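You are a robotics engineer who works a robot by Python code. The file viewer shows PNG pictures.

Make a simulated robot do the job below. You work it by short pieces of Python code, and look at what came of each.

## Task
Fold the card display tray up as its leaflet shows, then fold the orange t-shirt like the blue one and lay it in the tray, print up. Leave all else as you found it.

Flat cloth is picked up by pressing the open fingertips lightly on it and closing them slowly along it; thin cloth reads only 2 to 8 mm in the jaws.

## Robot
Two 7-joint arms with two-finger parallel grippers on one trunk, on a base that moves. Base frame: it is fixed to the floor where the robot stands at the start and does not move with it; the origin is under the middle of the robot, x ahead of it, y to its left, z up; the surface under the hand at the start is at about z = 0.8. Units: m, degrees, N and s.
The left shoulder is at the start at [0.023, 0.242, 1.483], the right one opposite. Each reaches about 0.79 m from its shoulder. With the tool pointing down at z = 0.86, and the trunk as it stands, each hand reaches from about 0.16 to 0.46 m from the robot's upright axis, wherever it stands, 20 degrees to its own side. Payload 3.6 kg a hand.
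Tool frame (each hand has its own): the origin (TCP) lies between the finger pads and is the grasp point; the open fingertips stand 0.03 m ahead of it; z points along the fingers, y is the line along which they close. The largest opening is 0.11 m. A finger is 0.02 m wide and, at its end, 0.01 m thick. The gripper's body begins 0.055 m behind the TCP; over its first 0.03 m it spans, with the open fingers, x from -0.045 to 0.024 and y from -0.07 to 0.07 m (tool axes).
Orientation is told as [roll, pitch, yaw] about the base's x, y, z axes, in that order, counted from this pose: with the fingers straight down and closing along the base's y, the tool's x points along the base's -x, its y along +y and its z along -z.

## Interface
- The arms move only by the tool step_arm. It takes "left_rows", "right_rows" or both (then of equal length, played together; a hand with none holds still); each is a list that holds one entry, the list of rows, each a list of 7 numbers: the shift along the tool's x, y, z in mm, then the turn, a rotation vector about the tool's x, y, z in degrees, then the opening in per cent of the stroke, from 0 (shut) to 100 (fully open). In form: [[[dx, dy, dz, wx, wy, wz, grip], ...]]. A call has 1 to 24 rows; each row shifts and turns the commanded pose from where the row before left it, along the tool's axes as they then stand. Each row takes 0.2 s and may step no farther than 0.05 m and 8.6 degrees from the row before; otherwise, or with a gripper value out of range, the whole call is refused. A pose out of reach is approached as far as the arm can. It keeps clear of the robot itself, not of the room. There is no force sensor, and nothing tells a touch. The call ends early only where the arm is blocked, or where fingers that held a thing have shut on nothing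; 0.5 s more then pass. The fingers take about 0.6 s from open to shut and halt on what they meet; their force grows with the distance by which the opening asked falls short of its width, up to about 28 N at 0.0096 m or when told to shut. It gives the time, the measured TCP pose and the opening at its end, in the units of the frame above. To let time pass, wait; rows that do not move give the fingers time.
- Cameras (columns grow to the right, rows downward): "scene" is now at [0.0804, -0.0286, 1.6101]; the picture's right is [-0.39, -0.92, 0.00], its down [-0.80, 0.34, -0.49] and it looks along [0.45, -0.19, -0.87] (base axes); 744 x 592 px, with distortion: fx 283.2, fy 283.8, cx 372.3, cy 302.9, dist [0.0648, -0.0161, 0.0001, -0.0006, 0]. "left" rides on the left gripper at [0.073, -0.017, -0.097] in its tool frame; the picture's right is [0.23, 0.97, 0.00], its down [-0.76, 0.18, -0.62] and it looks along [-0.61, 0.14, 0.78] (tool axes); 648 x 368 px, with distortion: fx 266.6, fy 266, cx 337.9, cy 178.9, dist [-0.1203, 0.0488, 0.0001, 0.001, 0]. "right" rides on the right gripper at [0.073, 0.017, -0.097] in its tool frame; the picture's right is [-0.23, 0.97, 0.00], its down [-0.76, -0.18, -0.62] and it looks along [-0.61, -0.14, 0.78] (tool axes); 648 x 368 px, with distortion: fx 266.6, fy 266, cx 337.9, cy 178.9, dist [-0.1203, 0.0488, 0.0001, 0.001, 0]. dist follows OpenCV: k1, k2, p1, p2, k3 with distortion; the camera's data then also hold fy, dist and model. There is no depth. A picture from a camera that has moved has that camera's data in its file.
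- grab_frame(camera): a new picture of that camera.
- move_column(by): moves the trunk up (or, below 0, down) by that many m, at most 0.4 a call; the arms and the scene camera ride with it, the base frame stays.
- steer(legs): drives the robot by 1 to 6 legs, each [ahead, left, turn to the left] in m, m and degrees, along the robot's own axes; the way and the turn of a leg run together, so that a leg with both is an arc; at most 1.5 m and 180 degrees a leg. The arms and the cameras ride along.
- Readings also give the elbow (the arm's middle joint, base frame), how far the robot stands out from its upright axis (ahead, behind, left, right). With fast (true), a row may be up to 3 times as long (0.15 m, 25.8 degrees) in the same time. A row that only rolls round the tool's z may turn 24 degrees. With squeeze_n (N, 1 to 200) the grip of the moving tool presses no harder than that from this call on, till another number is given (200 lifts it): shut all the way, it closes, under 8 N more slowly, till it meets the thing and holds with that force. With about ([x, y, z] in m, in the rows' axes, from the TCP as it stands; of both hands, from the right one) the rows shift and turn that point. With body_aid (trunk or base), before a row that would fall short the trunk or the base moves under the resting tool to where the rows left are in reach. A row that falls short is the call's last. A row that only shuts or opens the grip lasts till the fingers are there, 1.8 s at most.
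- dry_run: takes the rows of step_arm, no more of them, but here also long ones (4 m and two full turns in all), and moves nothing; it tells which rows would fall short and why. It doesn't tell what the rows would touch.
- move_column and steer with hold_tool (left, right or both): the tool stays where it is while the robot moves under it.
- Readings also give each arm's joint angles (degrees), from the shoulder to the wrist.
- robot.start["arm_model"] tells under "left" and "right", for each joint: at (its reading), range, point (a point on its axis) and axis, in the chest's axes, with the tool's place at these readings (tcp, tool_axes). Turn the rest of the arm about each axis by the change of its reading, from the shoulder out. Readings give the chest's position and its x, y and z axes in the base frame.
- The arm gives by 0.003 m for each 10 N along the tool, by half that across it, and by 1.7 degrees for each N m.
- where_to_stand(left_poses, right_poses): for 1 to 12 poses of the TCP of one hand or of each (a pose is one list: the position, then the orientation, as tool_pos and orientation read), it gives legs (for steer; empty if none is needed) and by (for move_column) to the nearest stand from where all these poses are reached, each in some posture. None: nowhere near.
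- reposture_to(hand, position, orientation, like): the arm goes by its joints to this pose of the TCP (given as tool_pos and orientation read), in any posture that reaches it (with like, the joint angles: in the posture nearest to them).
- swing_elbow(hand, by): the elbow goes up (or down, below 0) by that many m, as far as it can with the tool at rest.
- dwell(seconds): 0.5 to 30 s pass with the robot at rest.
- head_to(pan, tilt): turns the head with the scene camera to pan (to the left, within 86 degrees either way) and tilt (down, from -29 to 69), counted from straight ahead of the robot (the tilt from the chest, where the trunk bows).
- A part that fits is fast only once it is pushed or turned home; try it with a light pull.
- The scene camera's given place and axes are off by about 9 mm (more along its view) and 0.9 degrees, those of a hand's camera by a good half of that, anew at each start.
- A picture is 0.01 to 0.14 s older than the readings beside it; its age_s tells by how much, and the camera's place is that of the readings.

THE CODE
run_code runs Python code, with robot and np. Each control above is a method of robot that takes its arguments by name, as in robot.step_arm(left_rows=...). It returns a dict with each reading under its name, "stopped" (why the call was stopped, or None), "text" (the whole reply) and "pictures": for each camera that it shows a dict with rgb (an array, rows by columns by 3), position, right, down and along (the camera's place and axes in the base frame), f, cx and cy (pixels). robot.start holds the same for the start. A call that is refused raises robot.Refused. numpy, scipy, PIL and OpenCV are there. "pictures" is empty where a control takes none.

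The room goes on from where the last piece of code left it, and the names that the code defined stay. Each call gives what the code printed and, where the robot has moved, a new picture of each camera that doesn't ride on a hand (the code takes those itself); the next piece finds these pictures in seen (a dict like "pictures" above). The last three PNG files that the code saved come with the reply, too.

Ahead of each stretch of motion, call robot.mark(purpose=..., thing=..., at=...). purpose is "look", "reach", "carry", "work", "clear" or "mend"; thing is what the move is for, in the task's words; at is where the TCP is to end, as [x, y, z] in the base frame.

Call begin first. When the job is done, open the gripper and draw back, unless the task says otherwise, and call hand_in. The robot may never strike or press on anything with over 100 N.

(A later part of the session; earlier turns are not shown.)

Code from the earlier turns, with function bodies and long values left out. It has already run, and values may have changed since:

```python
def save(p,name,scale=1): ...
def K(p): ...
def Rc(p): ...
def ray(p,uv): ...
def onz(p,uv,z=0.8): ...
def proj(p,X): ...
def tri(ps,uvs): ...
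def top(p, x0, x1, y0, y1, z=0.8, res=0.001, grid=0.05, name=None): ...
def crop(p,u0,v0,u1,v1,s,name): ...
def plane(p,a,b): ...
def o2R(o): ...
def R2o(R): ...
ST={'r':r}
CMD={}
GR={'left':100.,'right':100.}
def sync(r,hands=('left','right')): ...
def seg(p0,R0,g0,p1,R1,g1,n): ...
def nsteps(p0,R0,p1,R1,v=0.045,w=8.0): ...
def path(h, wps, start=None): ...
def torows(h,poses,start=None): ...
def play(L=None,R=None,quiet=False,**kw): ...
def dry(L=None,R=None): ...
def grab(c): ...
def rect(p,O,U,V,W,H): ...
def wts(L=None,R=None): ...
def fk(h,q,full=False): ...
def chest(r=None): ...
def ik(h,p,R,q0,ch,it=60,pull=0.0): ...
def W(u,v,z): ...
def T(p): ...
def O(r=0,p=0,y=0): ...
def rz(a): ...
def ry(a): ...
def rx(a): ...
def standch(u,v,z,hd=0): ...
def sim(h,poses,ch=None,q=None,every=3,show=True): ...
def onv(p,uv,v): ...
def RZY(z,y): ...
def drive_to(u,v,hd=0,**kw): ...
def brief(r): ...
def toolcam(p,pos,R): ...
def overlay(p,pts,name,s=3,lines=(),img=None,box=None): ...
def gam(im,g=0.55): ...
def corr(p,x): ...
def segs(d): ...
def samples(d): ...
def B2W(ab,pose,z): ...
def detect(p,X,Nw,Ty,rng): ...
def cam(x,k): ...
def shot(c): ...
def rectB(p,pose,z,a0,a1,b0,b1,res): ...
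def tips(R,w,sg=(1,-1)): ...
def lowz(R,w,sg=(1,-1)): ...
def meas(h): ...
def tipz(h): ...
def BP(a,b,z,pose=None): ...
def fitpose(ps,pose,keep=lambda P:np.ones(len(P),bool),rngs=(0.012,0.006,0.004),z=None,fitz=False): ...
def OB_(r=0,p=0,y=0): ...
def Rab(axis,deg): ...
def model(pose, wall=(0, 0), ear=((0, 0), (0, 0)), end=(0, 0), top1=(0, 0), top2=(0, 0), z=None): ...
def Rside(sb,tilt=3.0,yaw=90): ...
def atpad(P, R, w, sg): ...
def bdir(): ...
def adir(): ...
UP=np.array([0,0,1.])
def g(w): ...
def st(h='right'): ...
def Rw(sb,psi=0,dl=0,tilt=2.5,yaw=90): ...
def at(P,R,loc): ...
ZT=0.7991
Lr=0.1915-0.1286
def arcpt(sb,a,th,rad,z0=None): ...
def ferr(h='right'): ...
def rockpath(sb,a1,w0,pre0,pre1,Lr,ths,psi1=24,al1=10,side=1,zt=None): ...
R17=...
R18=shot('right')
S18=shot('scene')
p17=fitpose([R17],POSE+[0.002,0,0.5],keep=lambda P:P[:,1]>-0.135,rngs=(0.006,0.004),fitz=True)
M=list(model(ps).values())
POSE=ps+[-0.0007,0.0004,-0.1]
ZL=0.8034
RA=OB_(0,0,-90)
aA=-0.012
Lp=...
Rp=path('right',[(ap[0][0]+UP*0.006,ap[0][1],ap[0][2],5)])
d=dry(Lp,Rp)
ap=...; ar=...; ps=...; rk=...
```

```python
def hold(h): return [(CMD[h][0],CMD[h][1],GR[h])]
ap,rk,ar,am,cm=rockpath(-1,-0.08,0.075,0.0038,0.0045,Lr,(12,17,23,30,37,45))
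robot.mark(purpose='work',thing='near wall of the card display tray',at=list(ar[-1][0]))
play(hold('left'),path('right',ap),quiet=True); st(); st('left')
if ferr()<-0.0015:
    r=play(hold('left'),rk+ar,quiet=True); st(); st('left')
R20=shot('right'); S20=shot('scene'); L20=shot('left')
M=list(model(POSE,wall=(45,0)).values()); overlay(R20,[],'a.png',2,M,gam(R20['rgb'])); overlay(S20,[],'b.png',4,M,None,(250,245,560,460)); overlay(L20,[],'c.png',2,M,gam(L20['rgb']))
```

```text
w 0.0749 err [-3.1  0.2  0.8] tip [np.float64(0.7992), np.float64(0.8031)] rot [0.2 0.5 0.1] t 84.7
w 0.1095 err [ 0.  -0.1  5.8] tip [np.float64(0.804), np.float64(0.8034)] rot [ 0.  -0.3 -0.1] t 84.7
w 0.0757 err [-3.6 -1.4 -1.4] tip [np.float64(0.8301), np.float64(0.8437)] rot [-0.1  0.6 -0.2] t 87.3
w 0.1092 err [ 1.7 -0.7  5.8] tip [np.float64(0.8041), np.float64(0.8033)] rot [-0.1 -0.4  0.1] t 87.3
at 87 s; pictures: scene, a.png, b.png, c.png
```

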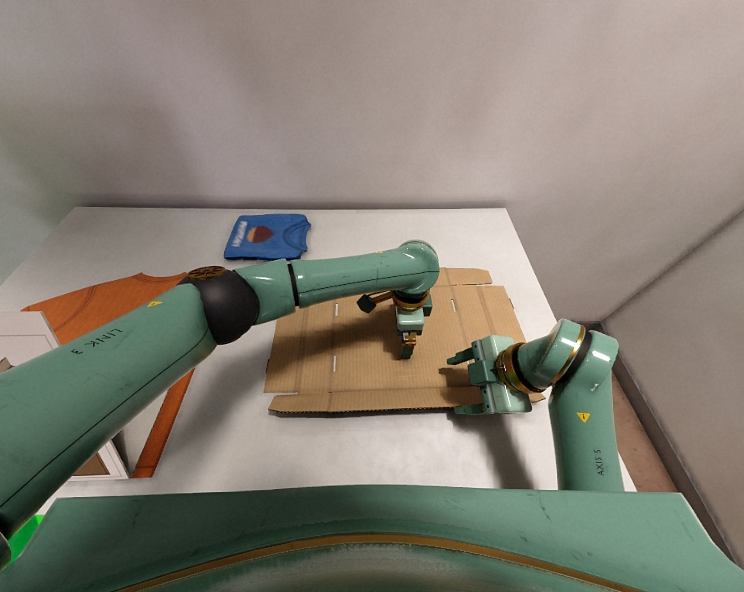

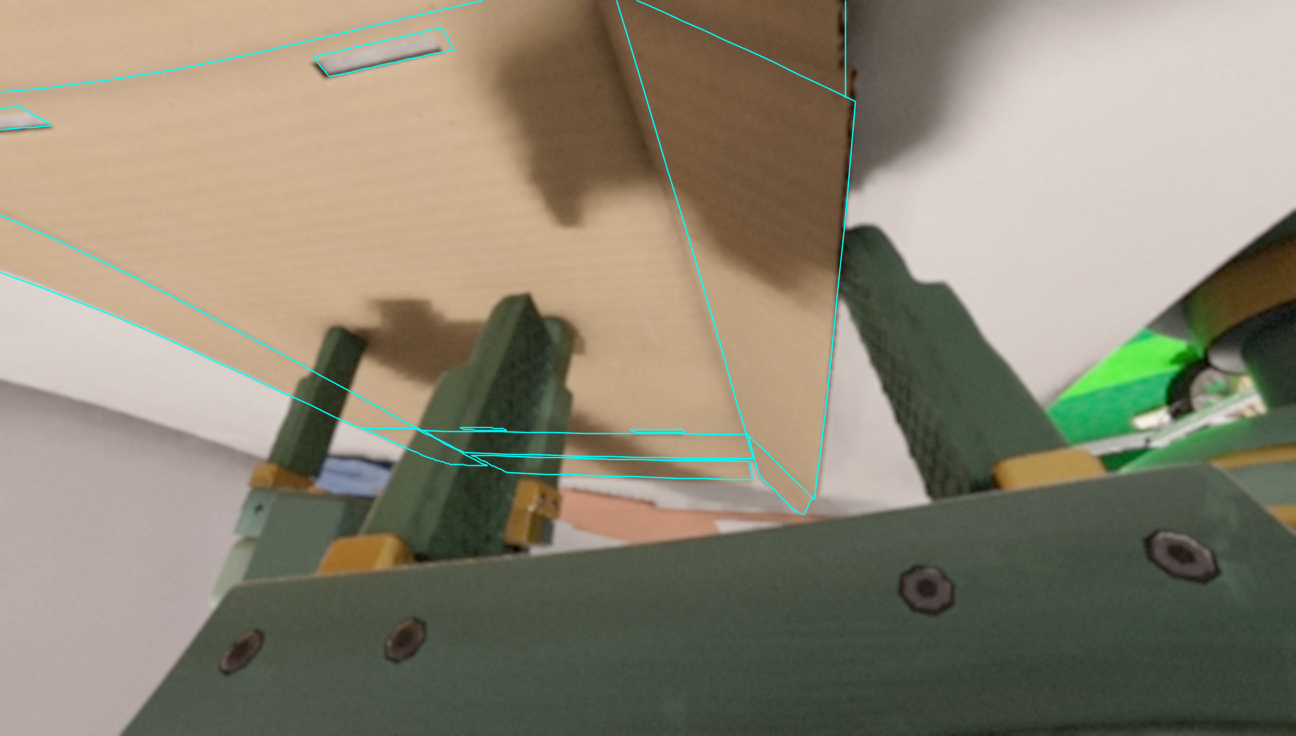

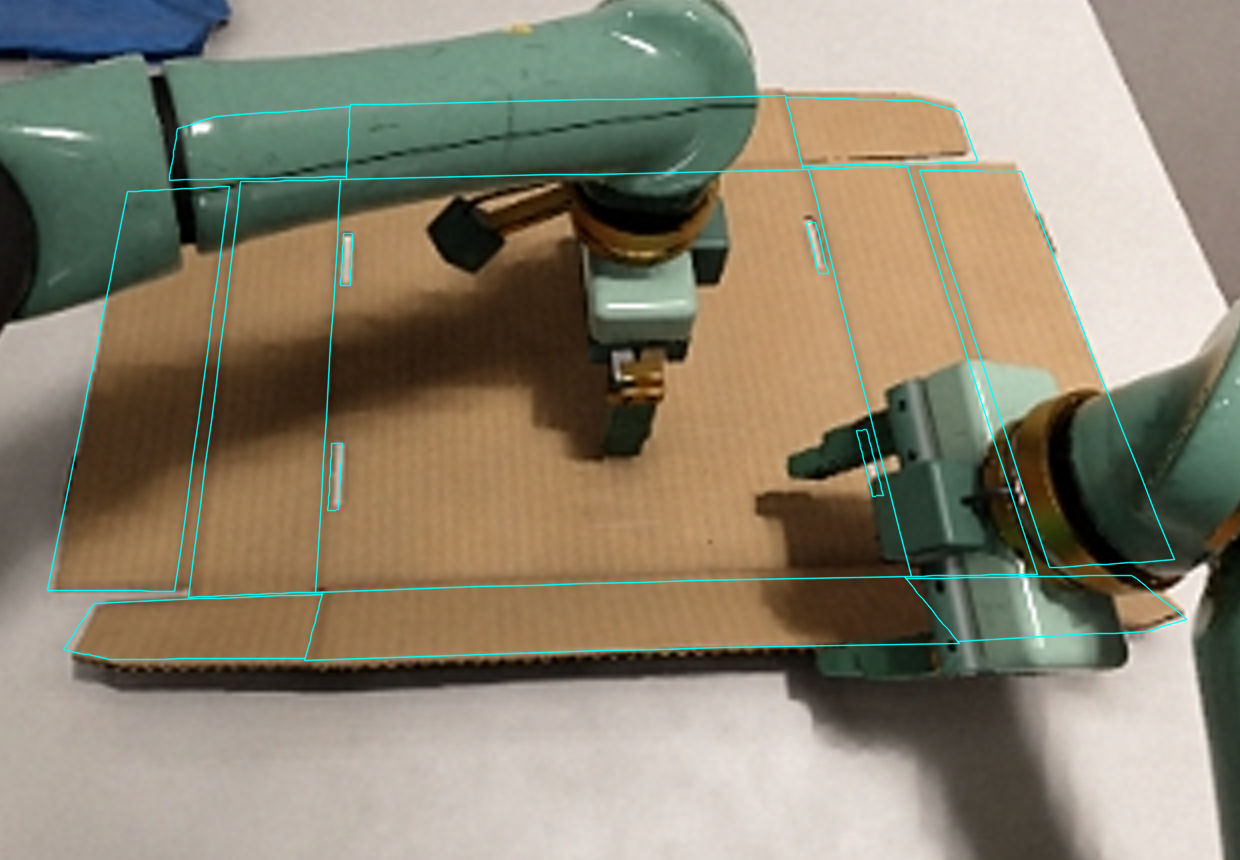

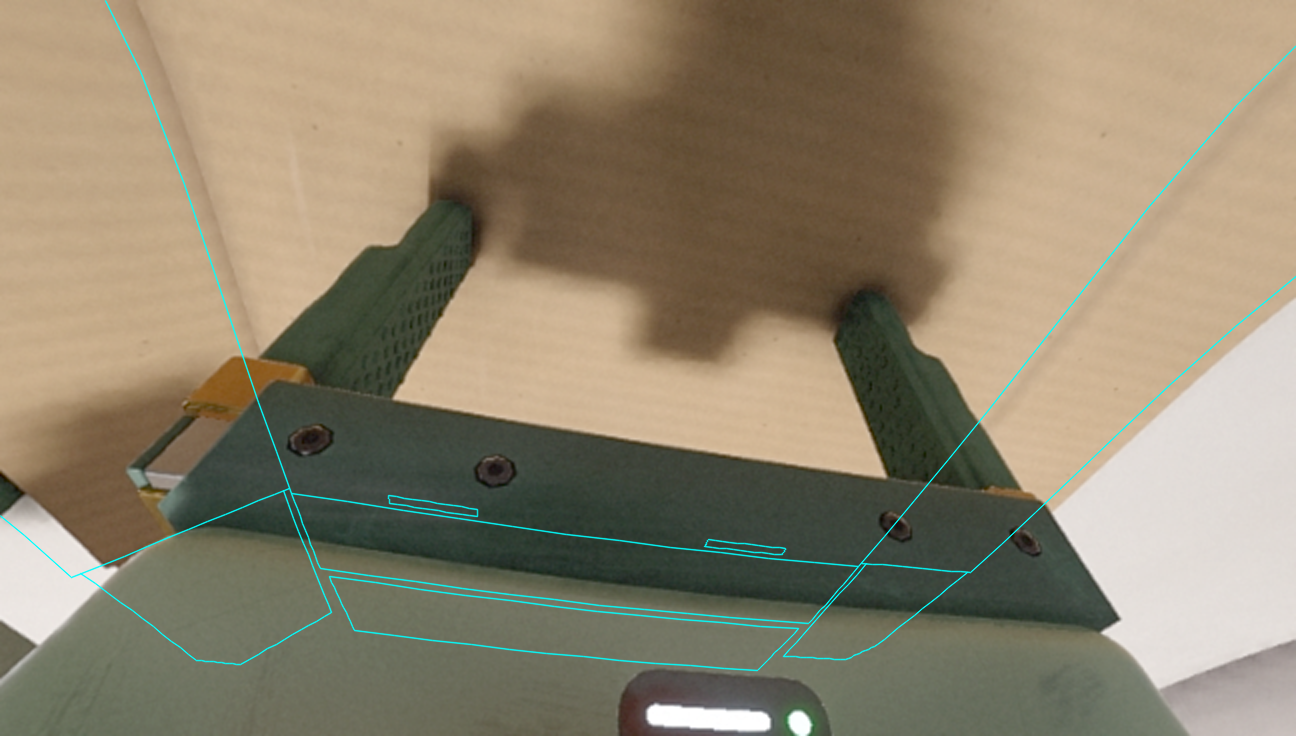

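```python
POSE=POSE+[0.003,0,0.2]
Rr=CMD['right'][1]; c2=np.array([0.01,0.075/2,0.03])
def toB(P): q=T(P)-[POSE[0],POSE[1],0]; q=q@rz(POSE[2]); return np.array([q[1],q[0],q[2]])
cur=toB(CMD['right'][0]+Rr@c2); print(cur, toB(meas('right')[0]+meas('right')[1]@c2)); a2=cur[0]
def tippath(sb,a2,Rr,c2,pts,gw): return [(at(BP(a2,sb*(0.1286+s),ZT+z),Rr,c2),Rr,gw) for s,z in pts]
Rp=tippath(-1,a2,Rr,c2,[(0.038,0.038),(0.032,0.0425),(0.021,0.045),(0.008,0.046),(-0.004,0.047),(-0.014,0.045),(-0.022,0.042),(-0.023,0.0415)],g(0.075))
d=dry(hold('left'),Rp)
if 'every row' in d['text']:
    robot.mark(purpose='work',thing='near wall of the card display tray',at=list(Rp[-1][0]))
    play(hold('left'),Rp,quiet=True); st(); st('left')
    R21=shot('right'); S21=shot('scene')
    M=list(model(POSE,wall=(118,0)).values()); overlay(R21,[],'a.png',2,M,gam(R21['rgb'])); overlay(S21,[],'b.png',4,M,None,(250,245,560,460))
```

```text
[-0.09763553 -0.17182409  0.83238389] [-0.0989465  -0.17582199  0.83130435]
every row is in reach
w 0.0749 err [-2.3 -0.4  1.1] tip [np.float64(0.841), np.float64(0.8542)] rot [ 0.3  0.8 -0.2] t 89.4
w 0.1092 err [ 1.7 -0.6  5.8] tip [np.float64(0.804), np.float64(0.8032)] rot [-0.2 -0.4  0.1] t 89.4
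at 89 s; pictures: scene, a.png, b.png
```

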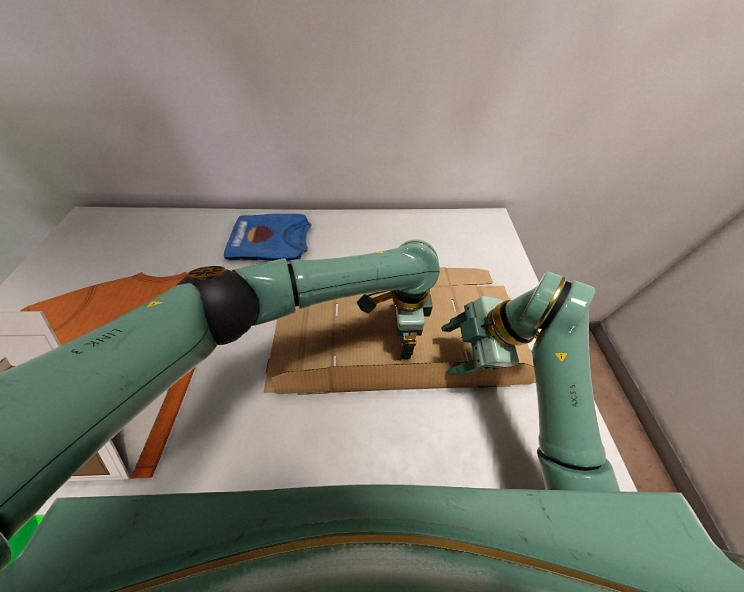

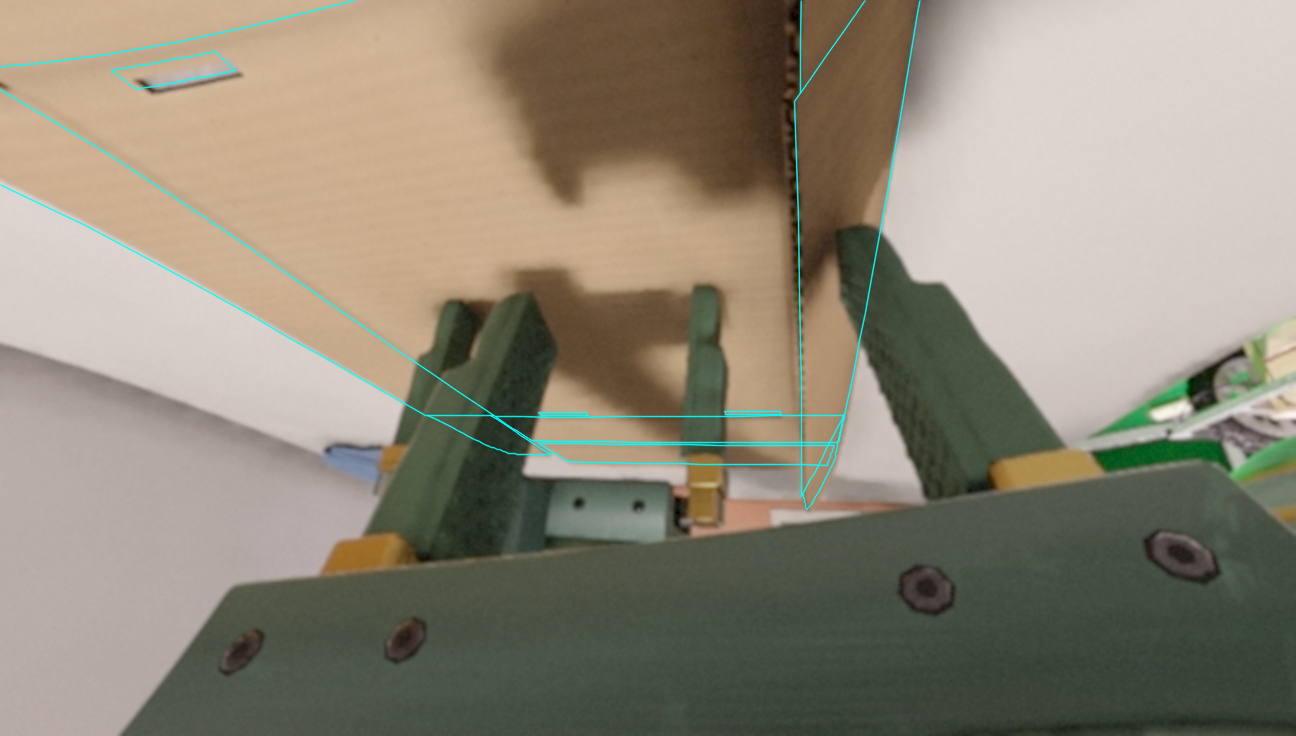

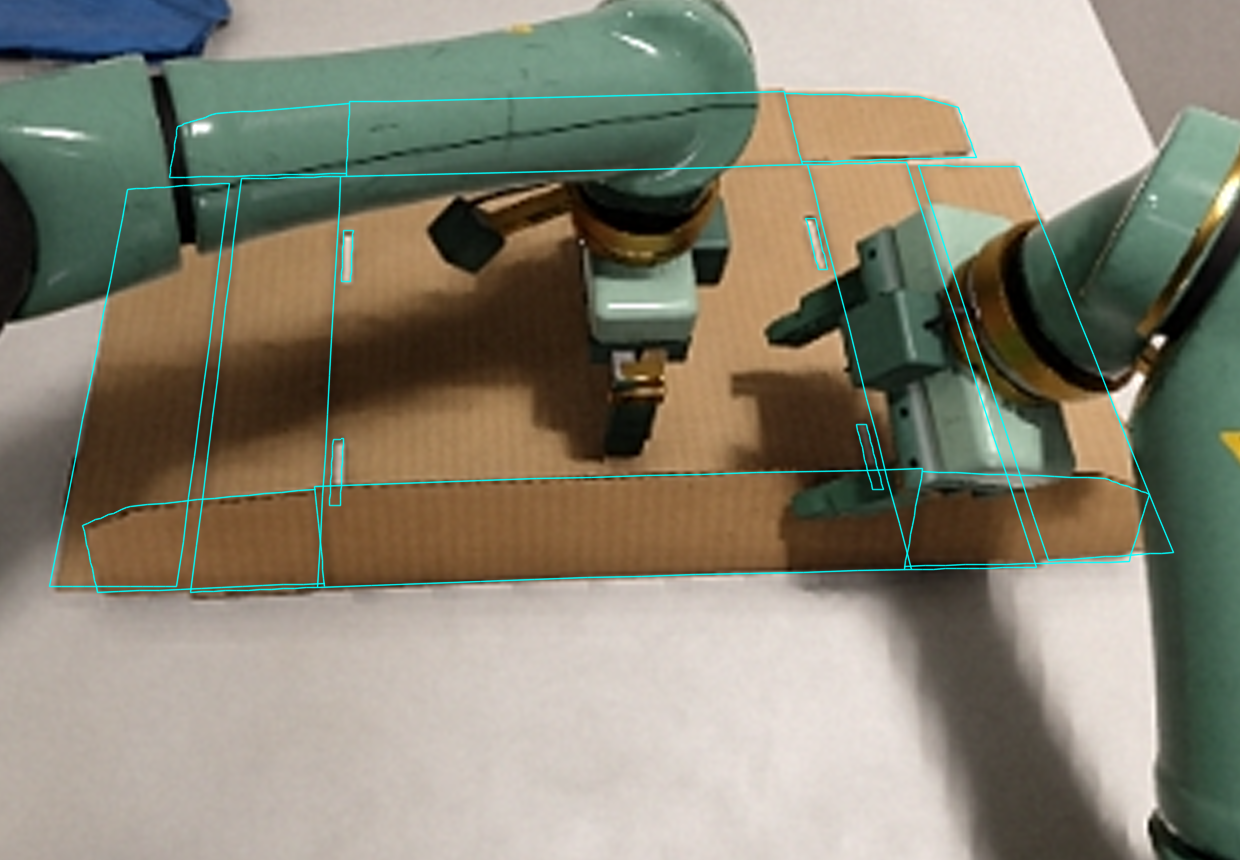

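```python
Rp=tippath(-1,a2,Rr,c2,[(-0.012,0.045),(0.002,0.047),(0.014,0.047)],g(0.075))
robot.mark(purpose='clear',thing='near wall of the card display tray',at=list(Rp[-1][0]))
play(hold('left'),Rp,quiet=True); st()
R22=shot('right'); S22=shot('scene')
M=[model(POSE,wall=(t,0))[k] for t in (70,80,90,100) for k in ('w0',)]; overlay(R22,[],'a.png',2,M,gam(R22['rgb'])); overlay(S22,[],'b.png',6,M,None,(250,340,500,430))
```

```text
w 0.0744 err [-1.1  0.  -0. ] tip [np.float64(0.845), np.float64(0.859)] rot [ 0.1  0.1 -0.2] t 90.9
at 91 s; pictures: scene, a.png, b.png
```

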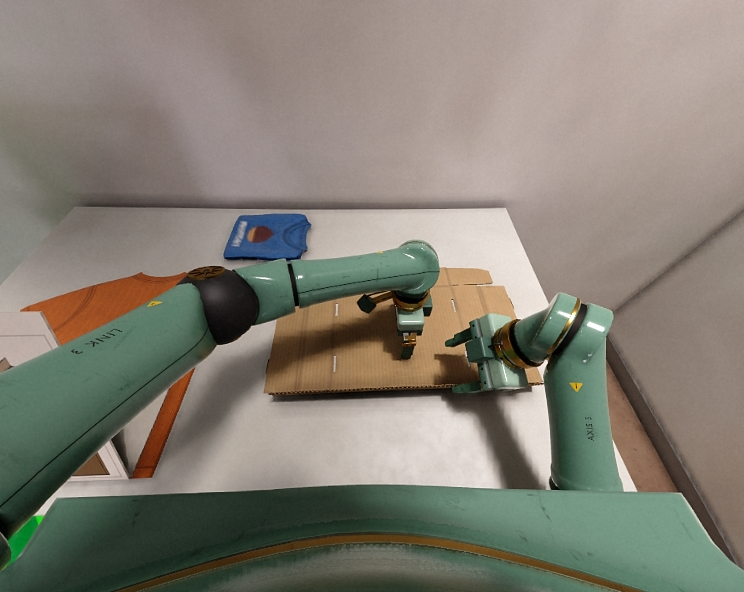

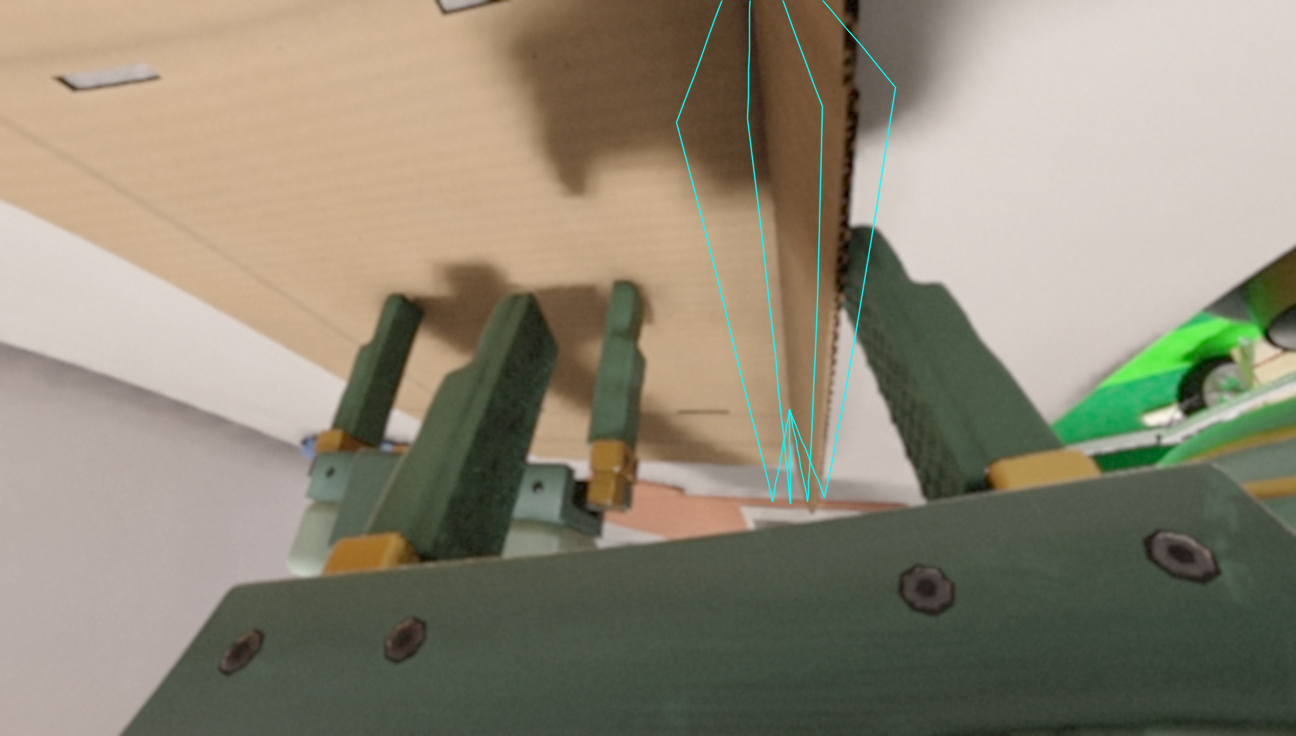

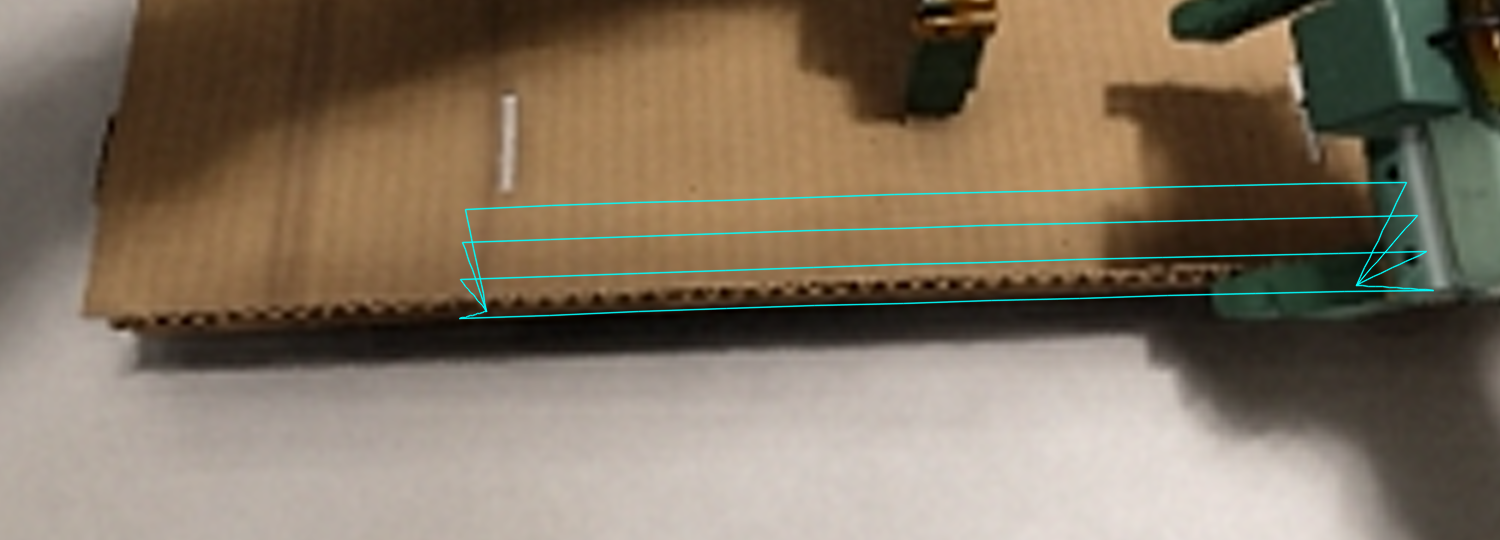

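```python
Rp=tippath(-1,a2,Rr,c2,[(0.024,0.043),(0.034,0.038)],g(0.075))
play(hold('left'),Rp,quiet=True); st()
R23=shot('right'); S23=shot('scene')
M=[model(POSE,wall=(t,0))[k] for t in (50,60,70,80) for k in ('w0',)]; overlay(R23,[],'a.png',2,M,gam(R23['rgb'])); overlay(S23,[],'b.png',6,M,None,(250,340,500,430))
```

```text
w 0.0742 err [-1.8 -0.2  0.2] tip [np.float64(0.8362), np.float64(0.8502)] rot [ 0.1  0.  -0.2] t 91.8
at 92 s; pictures: scene, a.png, b.png
```

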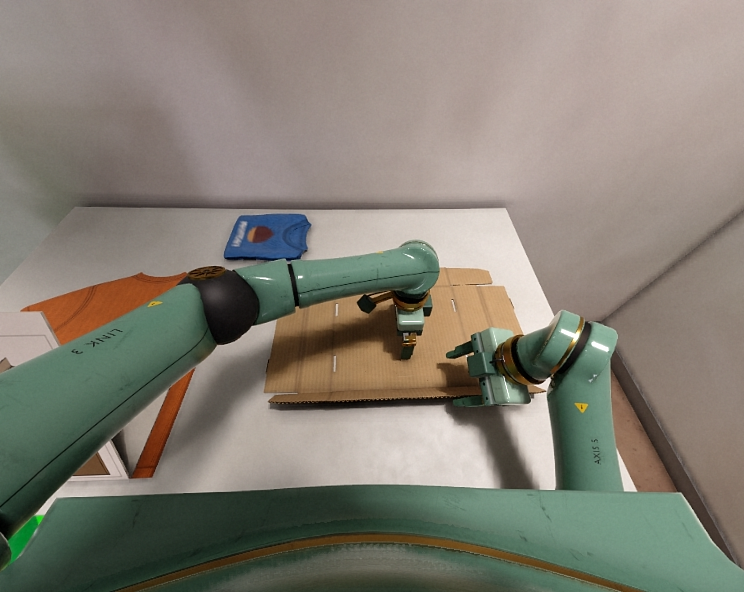

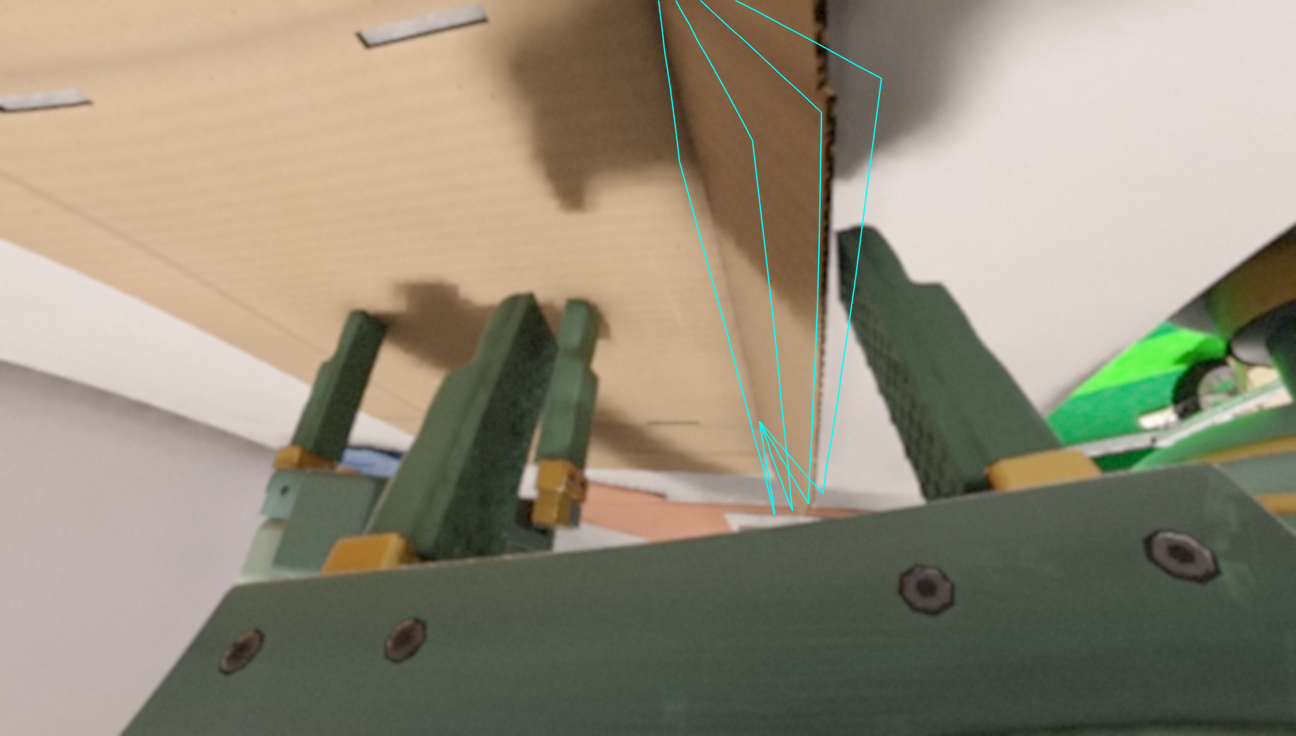

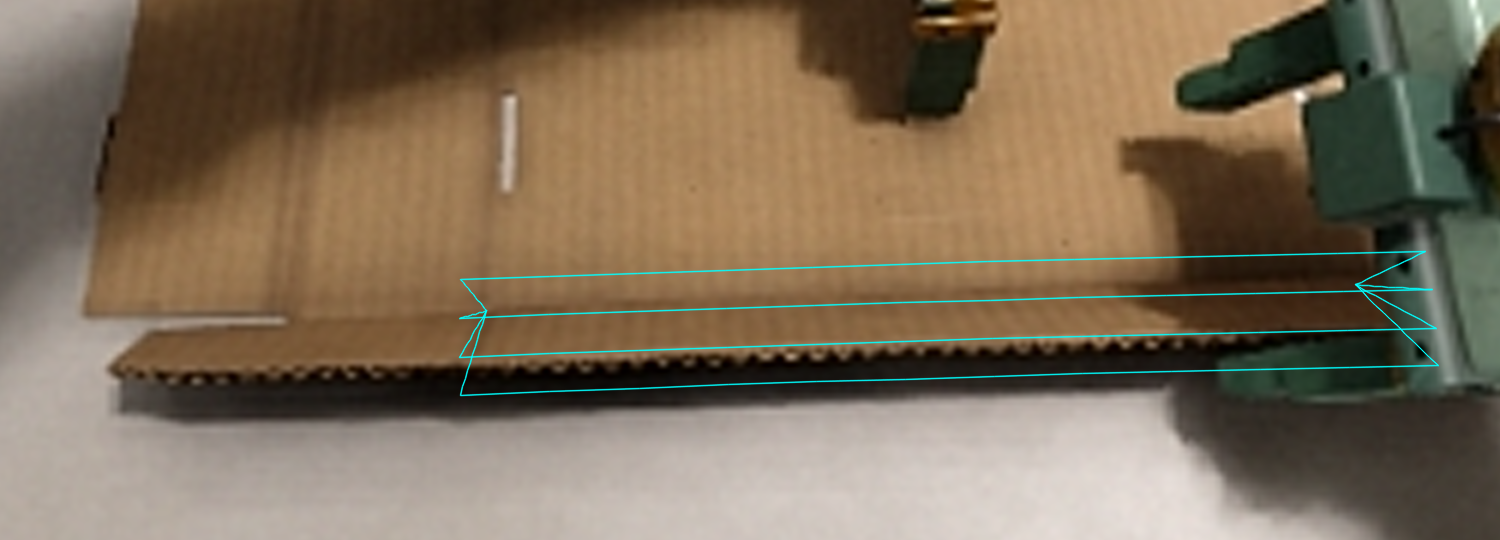

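```python
def facepts(ths,rad=0.047,off=0.0015): return [(rad*np.cos(np.radians(t))+off*np.sin(np.radians(t)),0.0025+rad*np.sin(np.radians(t))-off*np.cos(np.radians(t))) for t in ths]
Rp=tippath(-1,a2,Rr,c2,[(0.02,0.044)]+facepts((85,105,122,136,148,156,158,158,158)),g(0.075))
Lp=[(CMD['left'][0],CMD['left'][1],g(0.072))]
d=dry(Lp,Rp)
if 'every row' in d['text']:
    robot.mark(purpose='work',thing='near wall of the card display tray',at=list(Rp[-1][0]))
    play(Lp,Rp,quiet=True); st(); st('left')
    R24=shot('right'); S24=shot('scene')
    Rp=tippath(-1,a2,Rr,c2,facepts((140,120,100))+[(0.006,0.048),(0.016,0.048)],g(0.075))
    robot.mark(purpose='clear',thing='near wall of the card display tray',at=list(Rp[-1][0]))
    play(hold('left'),Rp,quiet=True); st()
    R25=shot('right'); S25=shot('scene')
    M=[model(POSE,wall=(t,0))[k] for t in (140,150,160) for k in ('w0',)]; overlay(R24,[],'a.png',2,M,gam(R24['rgb']))
    M=[model(POSE,wall=(t,0))[k] for t in (70,80,90,100) for k in ('w0',)]; overlay(R25,[],'b.png',2,M,gam(R25['rgb'])); overlay(S25,[],'c.png',6,M,None,(250,340,500,430))
```

```text
every row is in reach
stopped: stopped in row 3 (left hand): the arm was blocked; the commanded pose is now the measured one t 92.7 chest [-0.103  0.419  1.222]
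  left [0.305  0.3418 0.8336] [  0.3   0.  -89.3] w 0.0783 err mm [ 2.7 -0.9  5.7] deg 0.3 elb [0.19 0.6  1.08] q [ 69  -5 -89  65  93 -98  13]
  right [0.1839 0.2518 0.8791] [-10.8 -23.8  94.9] w 0.0744 err mm [-68.7  -1.3  21. ] deg 0.3 elb [-0.1   0.15  0.91] q [  0   5  -3 133 154 144  48]
clock: 92.7
left_tool_pos: [0.4754, -0.0481, 0.8336]
left_orientation: [0.3, 0.0, -82.2]
left_width: 0.0783
left_joint angles: [69.4, -4.7, -89.1, 65.3, 93.3, -97.9, 12.9]
left_elbow: [0.331, 0.1981, 1.079]
right_tool_pos: [0.3664, -0.1524, 0.8791]
right_orientation: [-10.8, -23.8, 102.0]
right_width: 0.0744
right_joint angles: [-0.4, 5.4, -2.6, 132.8, 153.9, 144.1, 48.5]
right_elbow: [0.101, -0.2889, 0.9081]
left joints allow a turn about the tool's z of: [180.0, -160.0]
right joints allow a turn about the tool's z of: [50.0, -230.0]
trunk travel left (down, up): [-0.336, 0.428]
robot x, y, heading: [0.0217, -0.0277, 6.5]
stands out: [0.51, 0.32, 0.3, 0.32]
chest position: [0.0608, -0.022, 1.2219]
chest axes: [[0.9865, 0.1136, -0.1179], [-0.1144, 0.9934, 0.0001], [0.1171, 0.0134, 0.993]]
head pan, tilt: [0.1, 55.0]
stopped in row 3 (left hand): the arm was blocked; the commanded pose is now the measured one
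w 0.0744 err [0. 0. 0.] tip [np.float64(0.8405), np.float64(0.8545)] rot [-0. -0.  0.] t 92.7
w 0.0783 err [0. 0. 0.] tip [np.float64(0.8038), np.float64(0.8034)] rot [-0. -0. -0.] t 92.7
Traceback (most recent call last):
  File "code41", line 12, in <module>
    play(hold('left'),Rp,quiet=True); st()
    ~~~~^^^^^^^^^^^^^^^^^^^^^^^^^^^^
  File "code4", line 42, in play
    r=robot.step_arm(**{h+'_rows':[torows(h,D[h][i:i+m])] for h in D},**kw)
Refused: row 1 steps farther than a row can; nothing moved
at 93 s; pictures: scene
```

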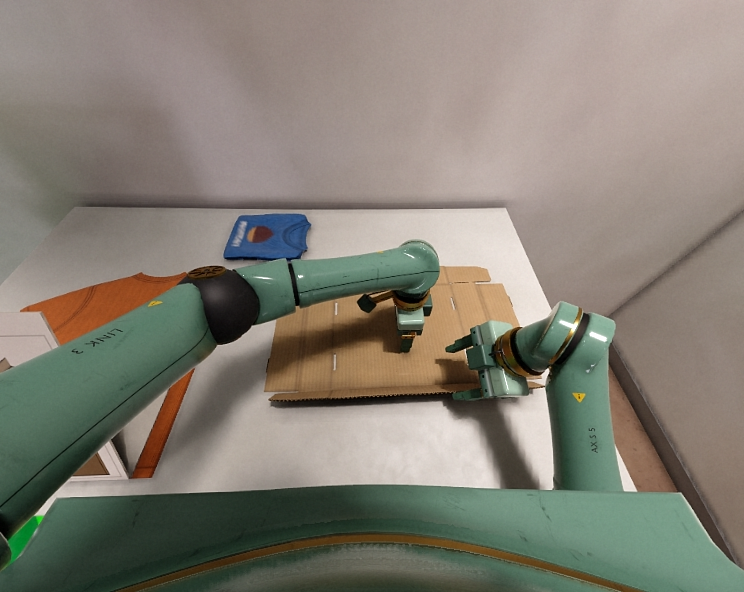

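```python
class Stop(Exception): pass
_play=play
def play(L=None,R=None,quiet=True,**kw):
    D={k:list(v) for k,v in (('left',L),('right',R)) if v}
    n=max(len(v) for v in D.values())
    for h in D: D[h]+= [D[h][-1]]*(n-len(D[h]))
    k=int(np.ceil(n/24)); m=int(np.ceil(n/k))
    for i in range(0,n,m):
        r=robot.step_arm(**{h+'_rows':[torows(h,D[h][i:i+m])] for h in D},**kw)
        ST['r']=r
        for h in D:
            p,Rq,gg=D[h][i:i+m][-1]; CMD[h]=(p,Rq); GR[h]=gg
        if r['stopped']:
            brief(r); sync(r); raise Stop(r['stopped'])
    if not quiet: brief(r)
    return r
sync(ST['r'])
keepN=lambda P:P[:,1]>-0.10
ps=fitpose([shot('scene')],POSE+[0.002,0,0.3],keep=keepN,rngs=(0.006,0.004)); POSE=ps+[-0.0007,0.0004,-0.1]
Rp=tippath(-1,a2,Rr,c2,[(0.024,0.043),(0.016,0.045)]+facepts((85,105,122,136,148,156,158,158,158)),g(0.075))
Lp=[(CMD['left'][0]-UP*0.005,CMD['left'][1],g(0.078))]
robot.mark(purpose='work',thing='near wall of the card display tray',at=list(Rp[-1][0]))
play(Lp,Rp); st(); st('left')
R24=shot('right'); S24=shot('scene')
Rp=tippath(-1,a2,Rr,c2,facepts((140,120,100))+[(0.006,0.048),(0.016,0.048)],g(0.075))
robot.mark(purpose='clear',thing='near wall of the card display tray',at=list(Rp[-1][0]))
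play(hold('left'),Rp); st()
R25=shot('right'); S25=shot('scene')
M=[model(POSE,wall=(t,0))[k] for t in (140,150,160) for k in ('w0',)]; overlay(R24,[],'a.png',2,M,gam(R24['rgb']))
M=[model(POSE,wall=(t,0))[k] for t in (70,80,90,100) for k in ('w0',)]; overlay(R25,[],'b.png',2,M,gam(R25['rgb'])); overlay(S25,[],'c.png',6,M,None,(250,340,500,430))
```

```text
pose [0.3085 0.3544 2.3185 0.8007] n 41 med 0.21
w 0.0751 err [-2.1  0.5  5.8] tip [np.float64(0.8261), np.float64(0.8384)] rot [0.3 1.4 0. ] t 95.1
w 0.0776 err [-0.1 -0.1  4.9] tip [np.float64(0.8037), np.float64(0.8031)] rot [-0.2 -0.1  0. ] t 95.1
w 0.0742 err [-0.2  0.7  0.2] tip [np.float64(0.846), np.float64(0.8604)] rot [-0.1 -0.2 -0.1] t 96.8
at 97 s; pictures: scene, a.png, b.png, c.png
```

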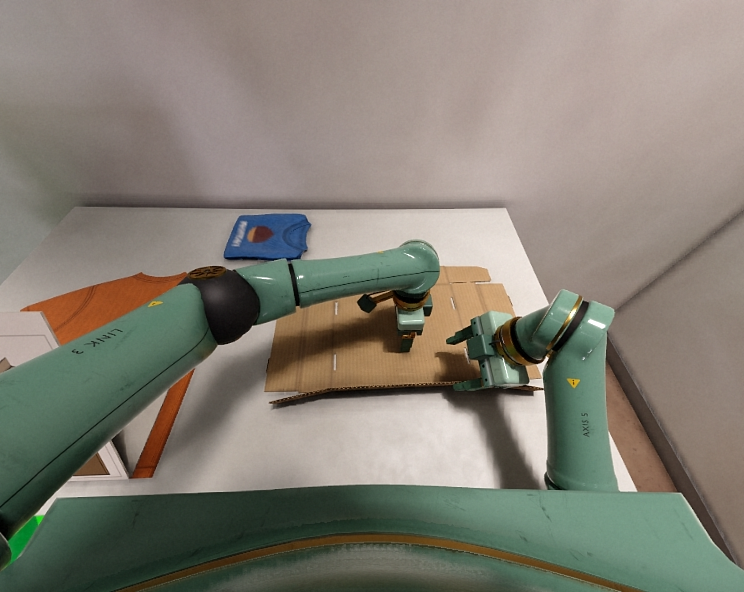

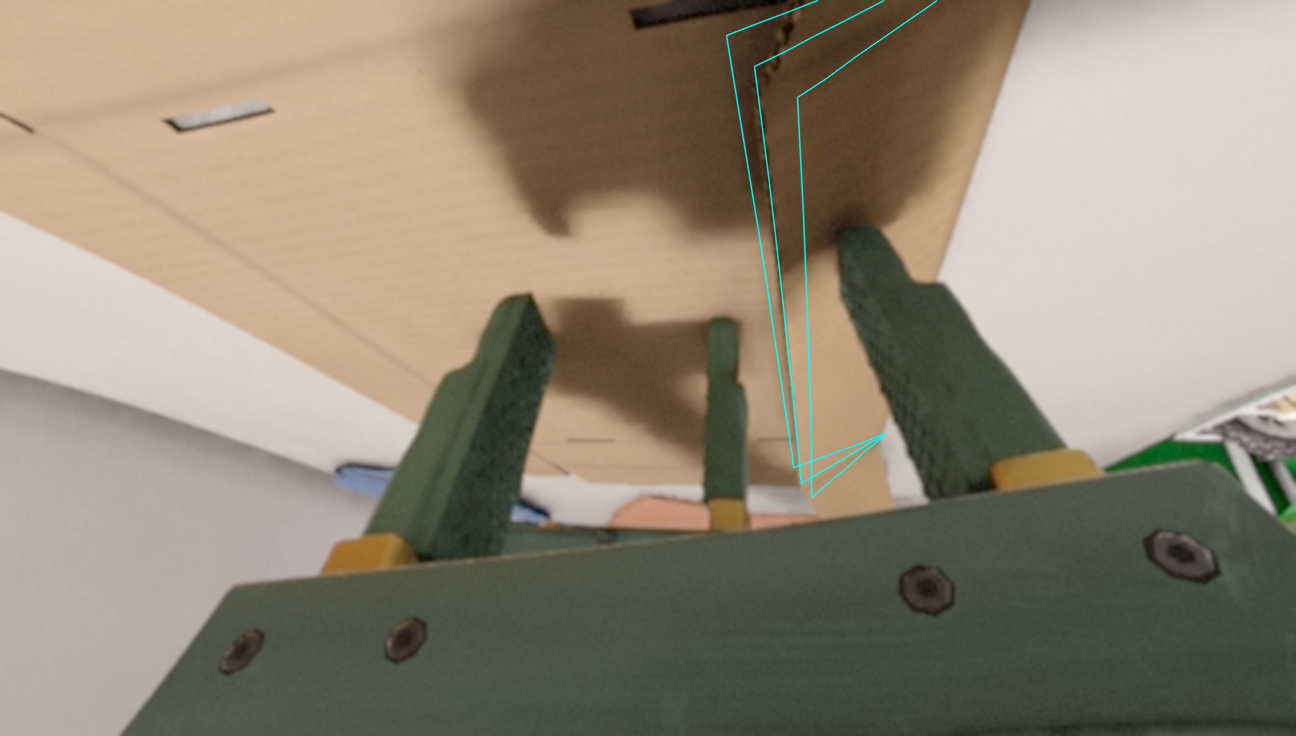

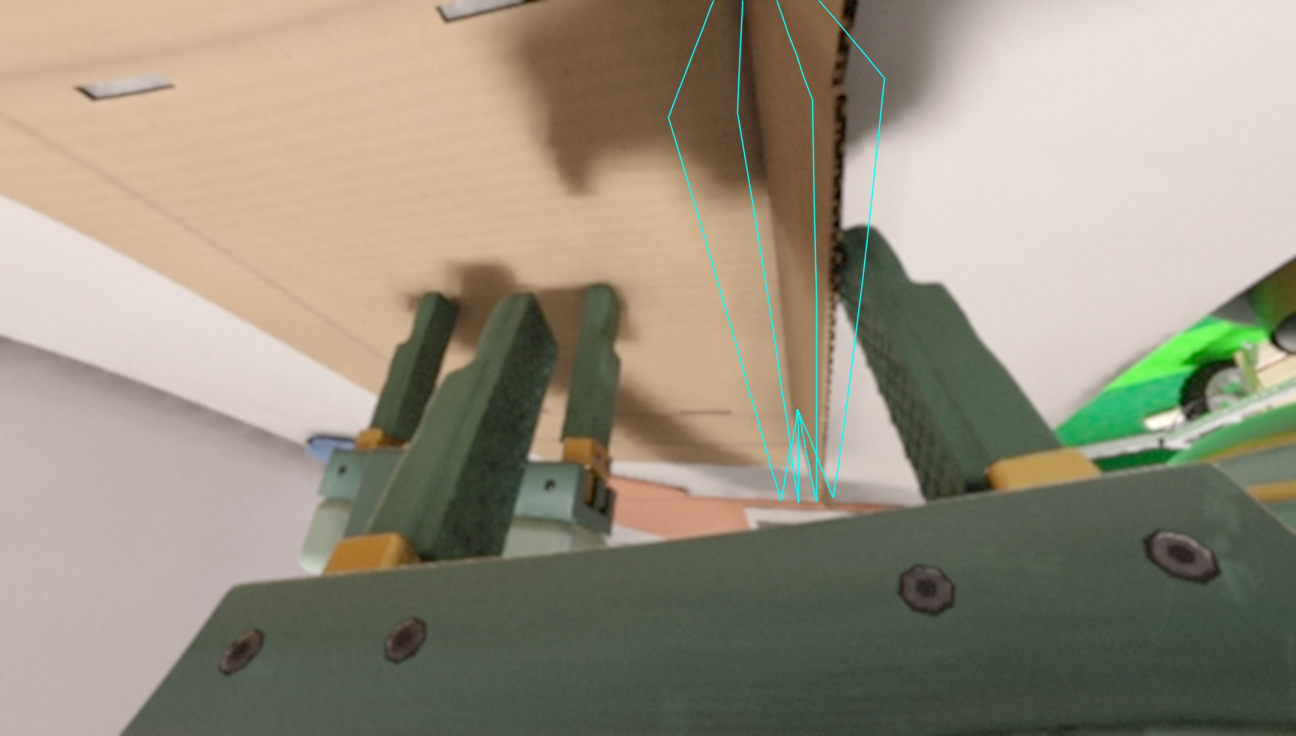

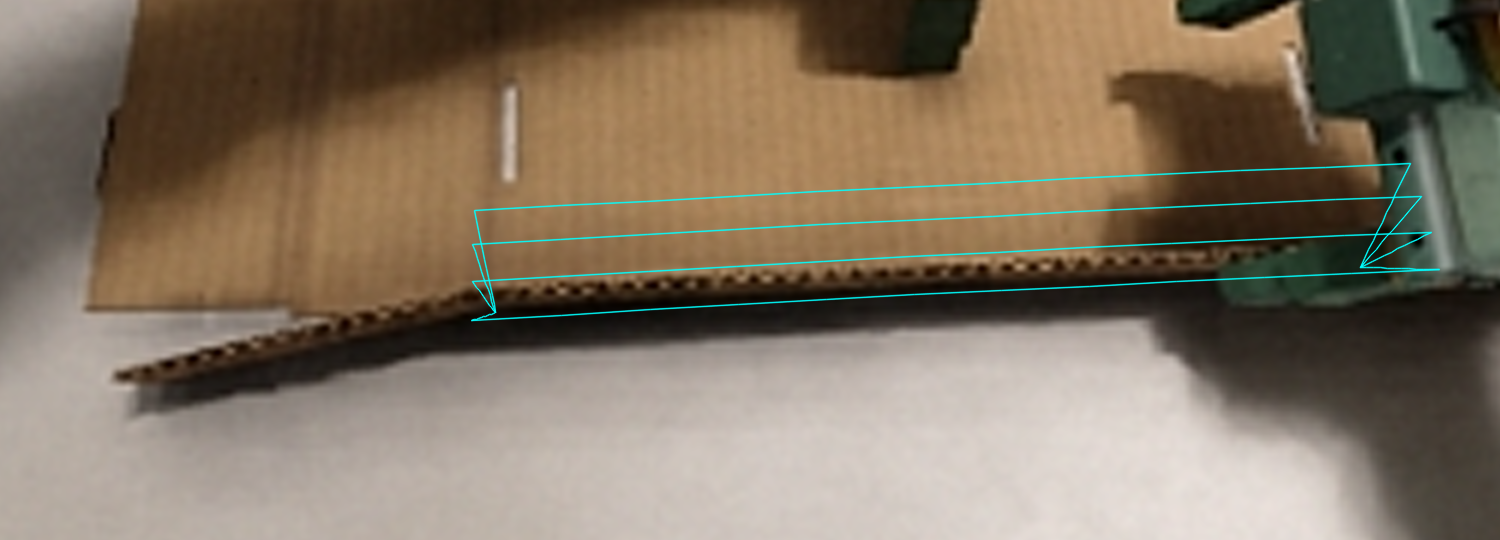

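```python
P1=np.array([0.258,0.355,0.0]); aA,bA,_=toB(CMD['left'][0]); zA=meas('left')[0][2]; print(aA,bA,zA)
RA0=CMD['left'][1]
Lp=[(BP(aA,bA,zA-0.0035),RA0,g(0.078))]*4+[(BP(aA,bA,zA-0.0035,POSE+(P1-POSE)*s),rz((P1[2]-POSE[2])*s*1.3)@RA0,g(0.078)) for s in np.arange(1,9)/8]
Lp+=[(Lp[-1][0]-UP*0.0015,Lp[-1][1],g(0.078))]
P0=POSE.copy(); POSE=P1+[0.004,0,0]
ap,rk,ar,am,cm=rockpath(1,-0.068,0.075,0.0038,0.0045,Lr,(12,17,23,30,37,45))
POSE=P0
Rp=path('right',[(CMD['right'][0]+UP*0.03-bdir()*0.006-adir()*0.012,None,None,1),(BP(-0.125,-0.06,0.925),Rw(-1,20,0,7),None,2),(BP(-0.125,0.04,0.915),Rw(1,12,0,0),None,3),(BP(-0.10,0.105,0.87),Rw(1,4,0,3),None,3),(ap[0][0]+UP*0.008,ap[0][1],None,3)])
d=dry(Lp,Rp)
if 'every row' in d['text']:
    robot.mark(purpose='reach',thing='far wall of the card display tray',at=list(Rp[-1][0]))
    play(Lp,Rp,quiet=False)
    S26=shot('scene'); R26=shot('right')
    ps=fitpose([S26],P1+[0.003,0,0],keep=keepN,rngs=(0.01,0.006,0.004)); pr=fitpose([R26],ps,keep=keepN,fitz=True,rngs=(0.006,0.004))
    M=list(model(ps,wall=(75,0),ear=((-10,-10),(0,0))).values()); overlay(R26,[],'a.png',2,M,gam(R26['rgb'])); overlay(S26,[],'b.png',4,M,None,(250,245,560,460))
```

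```text
-0.012842666901292512 -0.0033215856294424115 0.8335
every row is in reach
stopped: None t 100.3 chest [-0.103  0.42   1.223]
  left [0.2566 0.3418 0.8334] [  0.4  -0.1 -91.9] w 0.0777 err mm [ 1.9 -0.4  4.9] deg 0.3 elb [0.19 0.62 1.07] q [  68   -2  -92   78   93 -100   21]
  right [0.4239 0.2757 0.847 ] [ 3.4 -0.1 92.5] w 0.0742 err mm [-0.3  0.3 -0.1] deg 0.2 elb [0.15 0.21 1.02] q [ 51  -6 -11  54 138 128  54]
pose [0.255  0.3544 1.172  0.8007] n 16 med 0.27
pose [0.2629 0.301  5.4123 0.8036] n 4 med 0.06
at 100 s; pictures: scene, a.png, b.png
```

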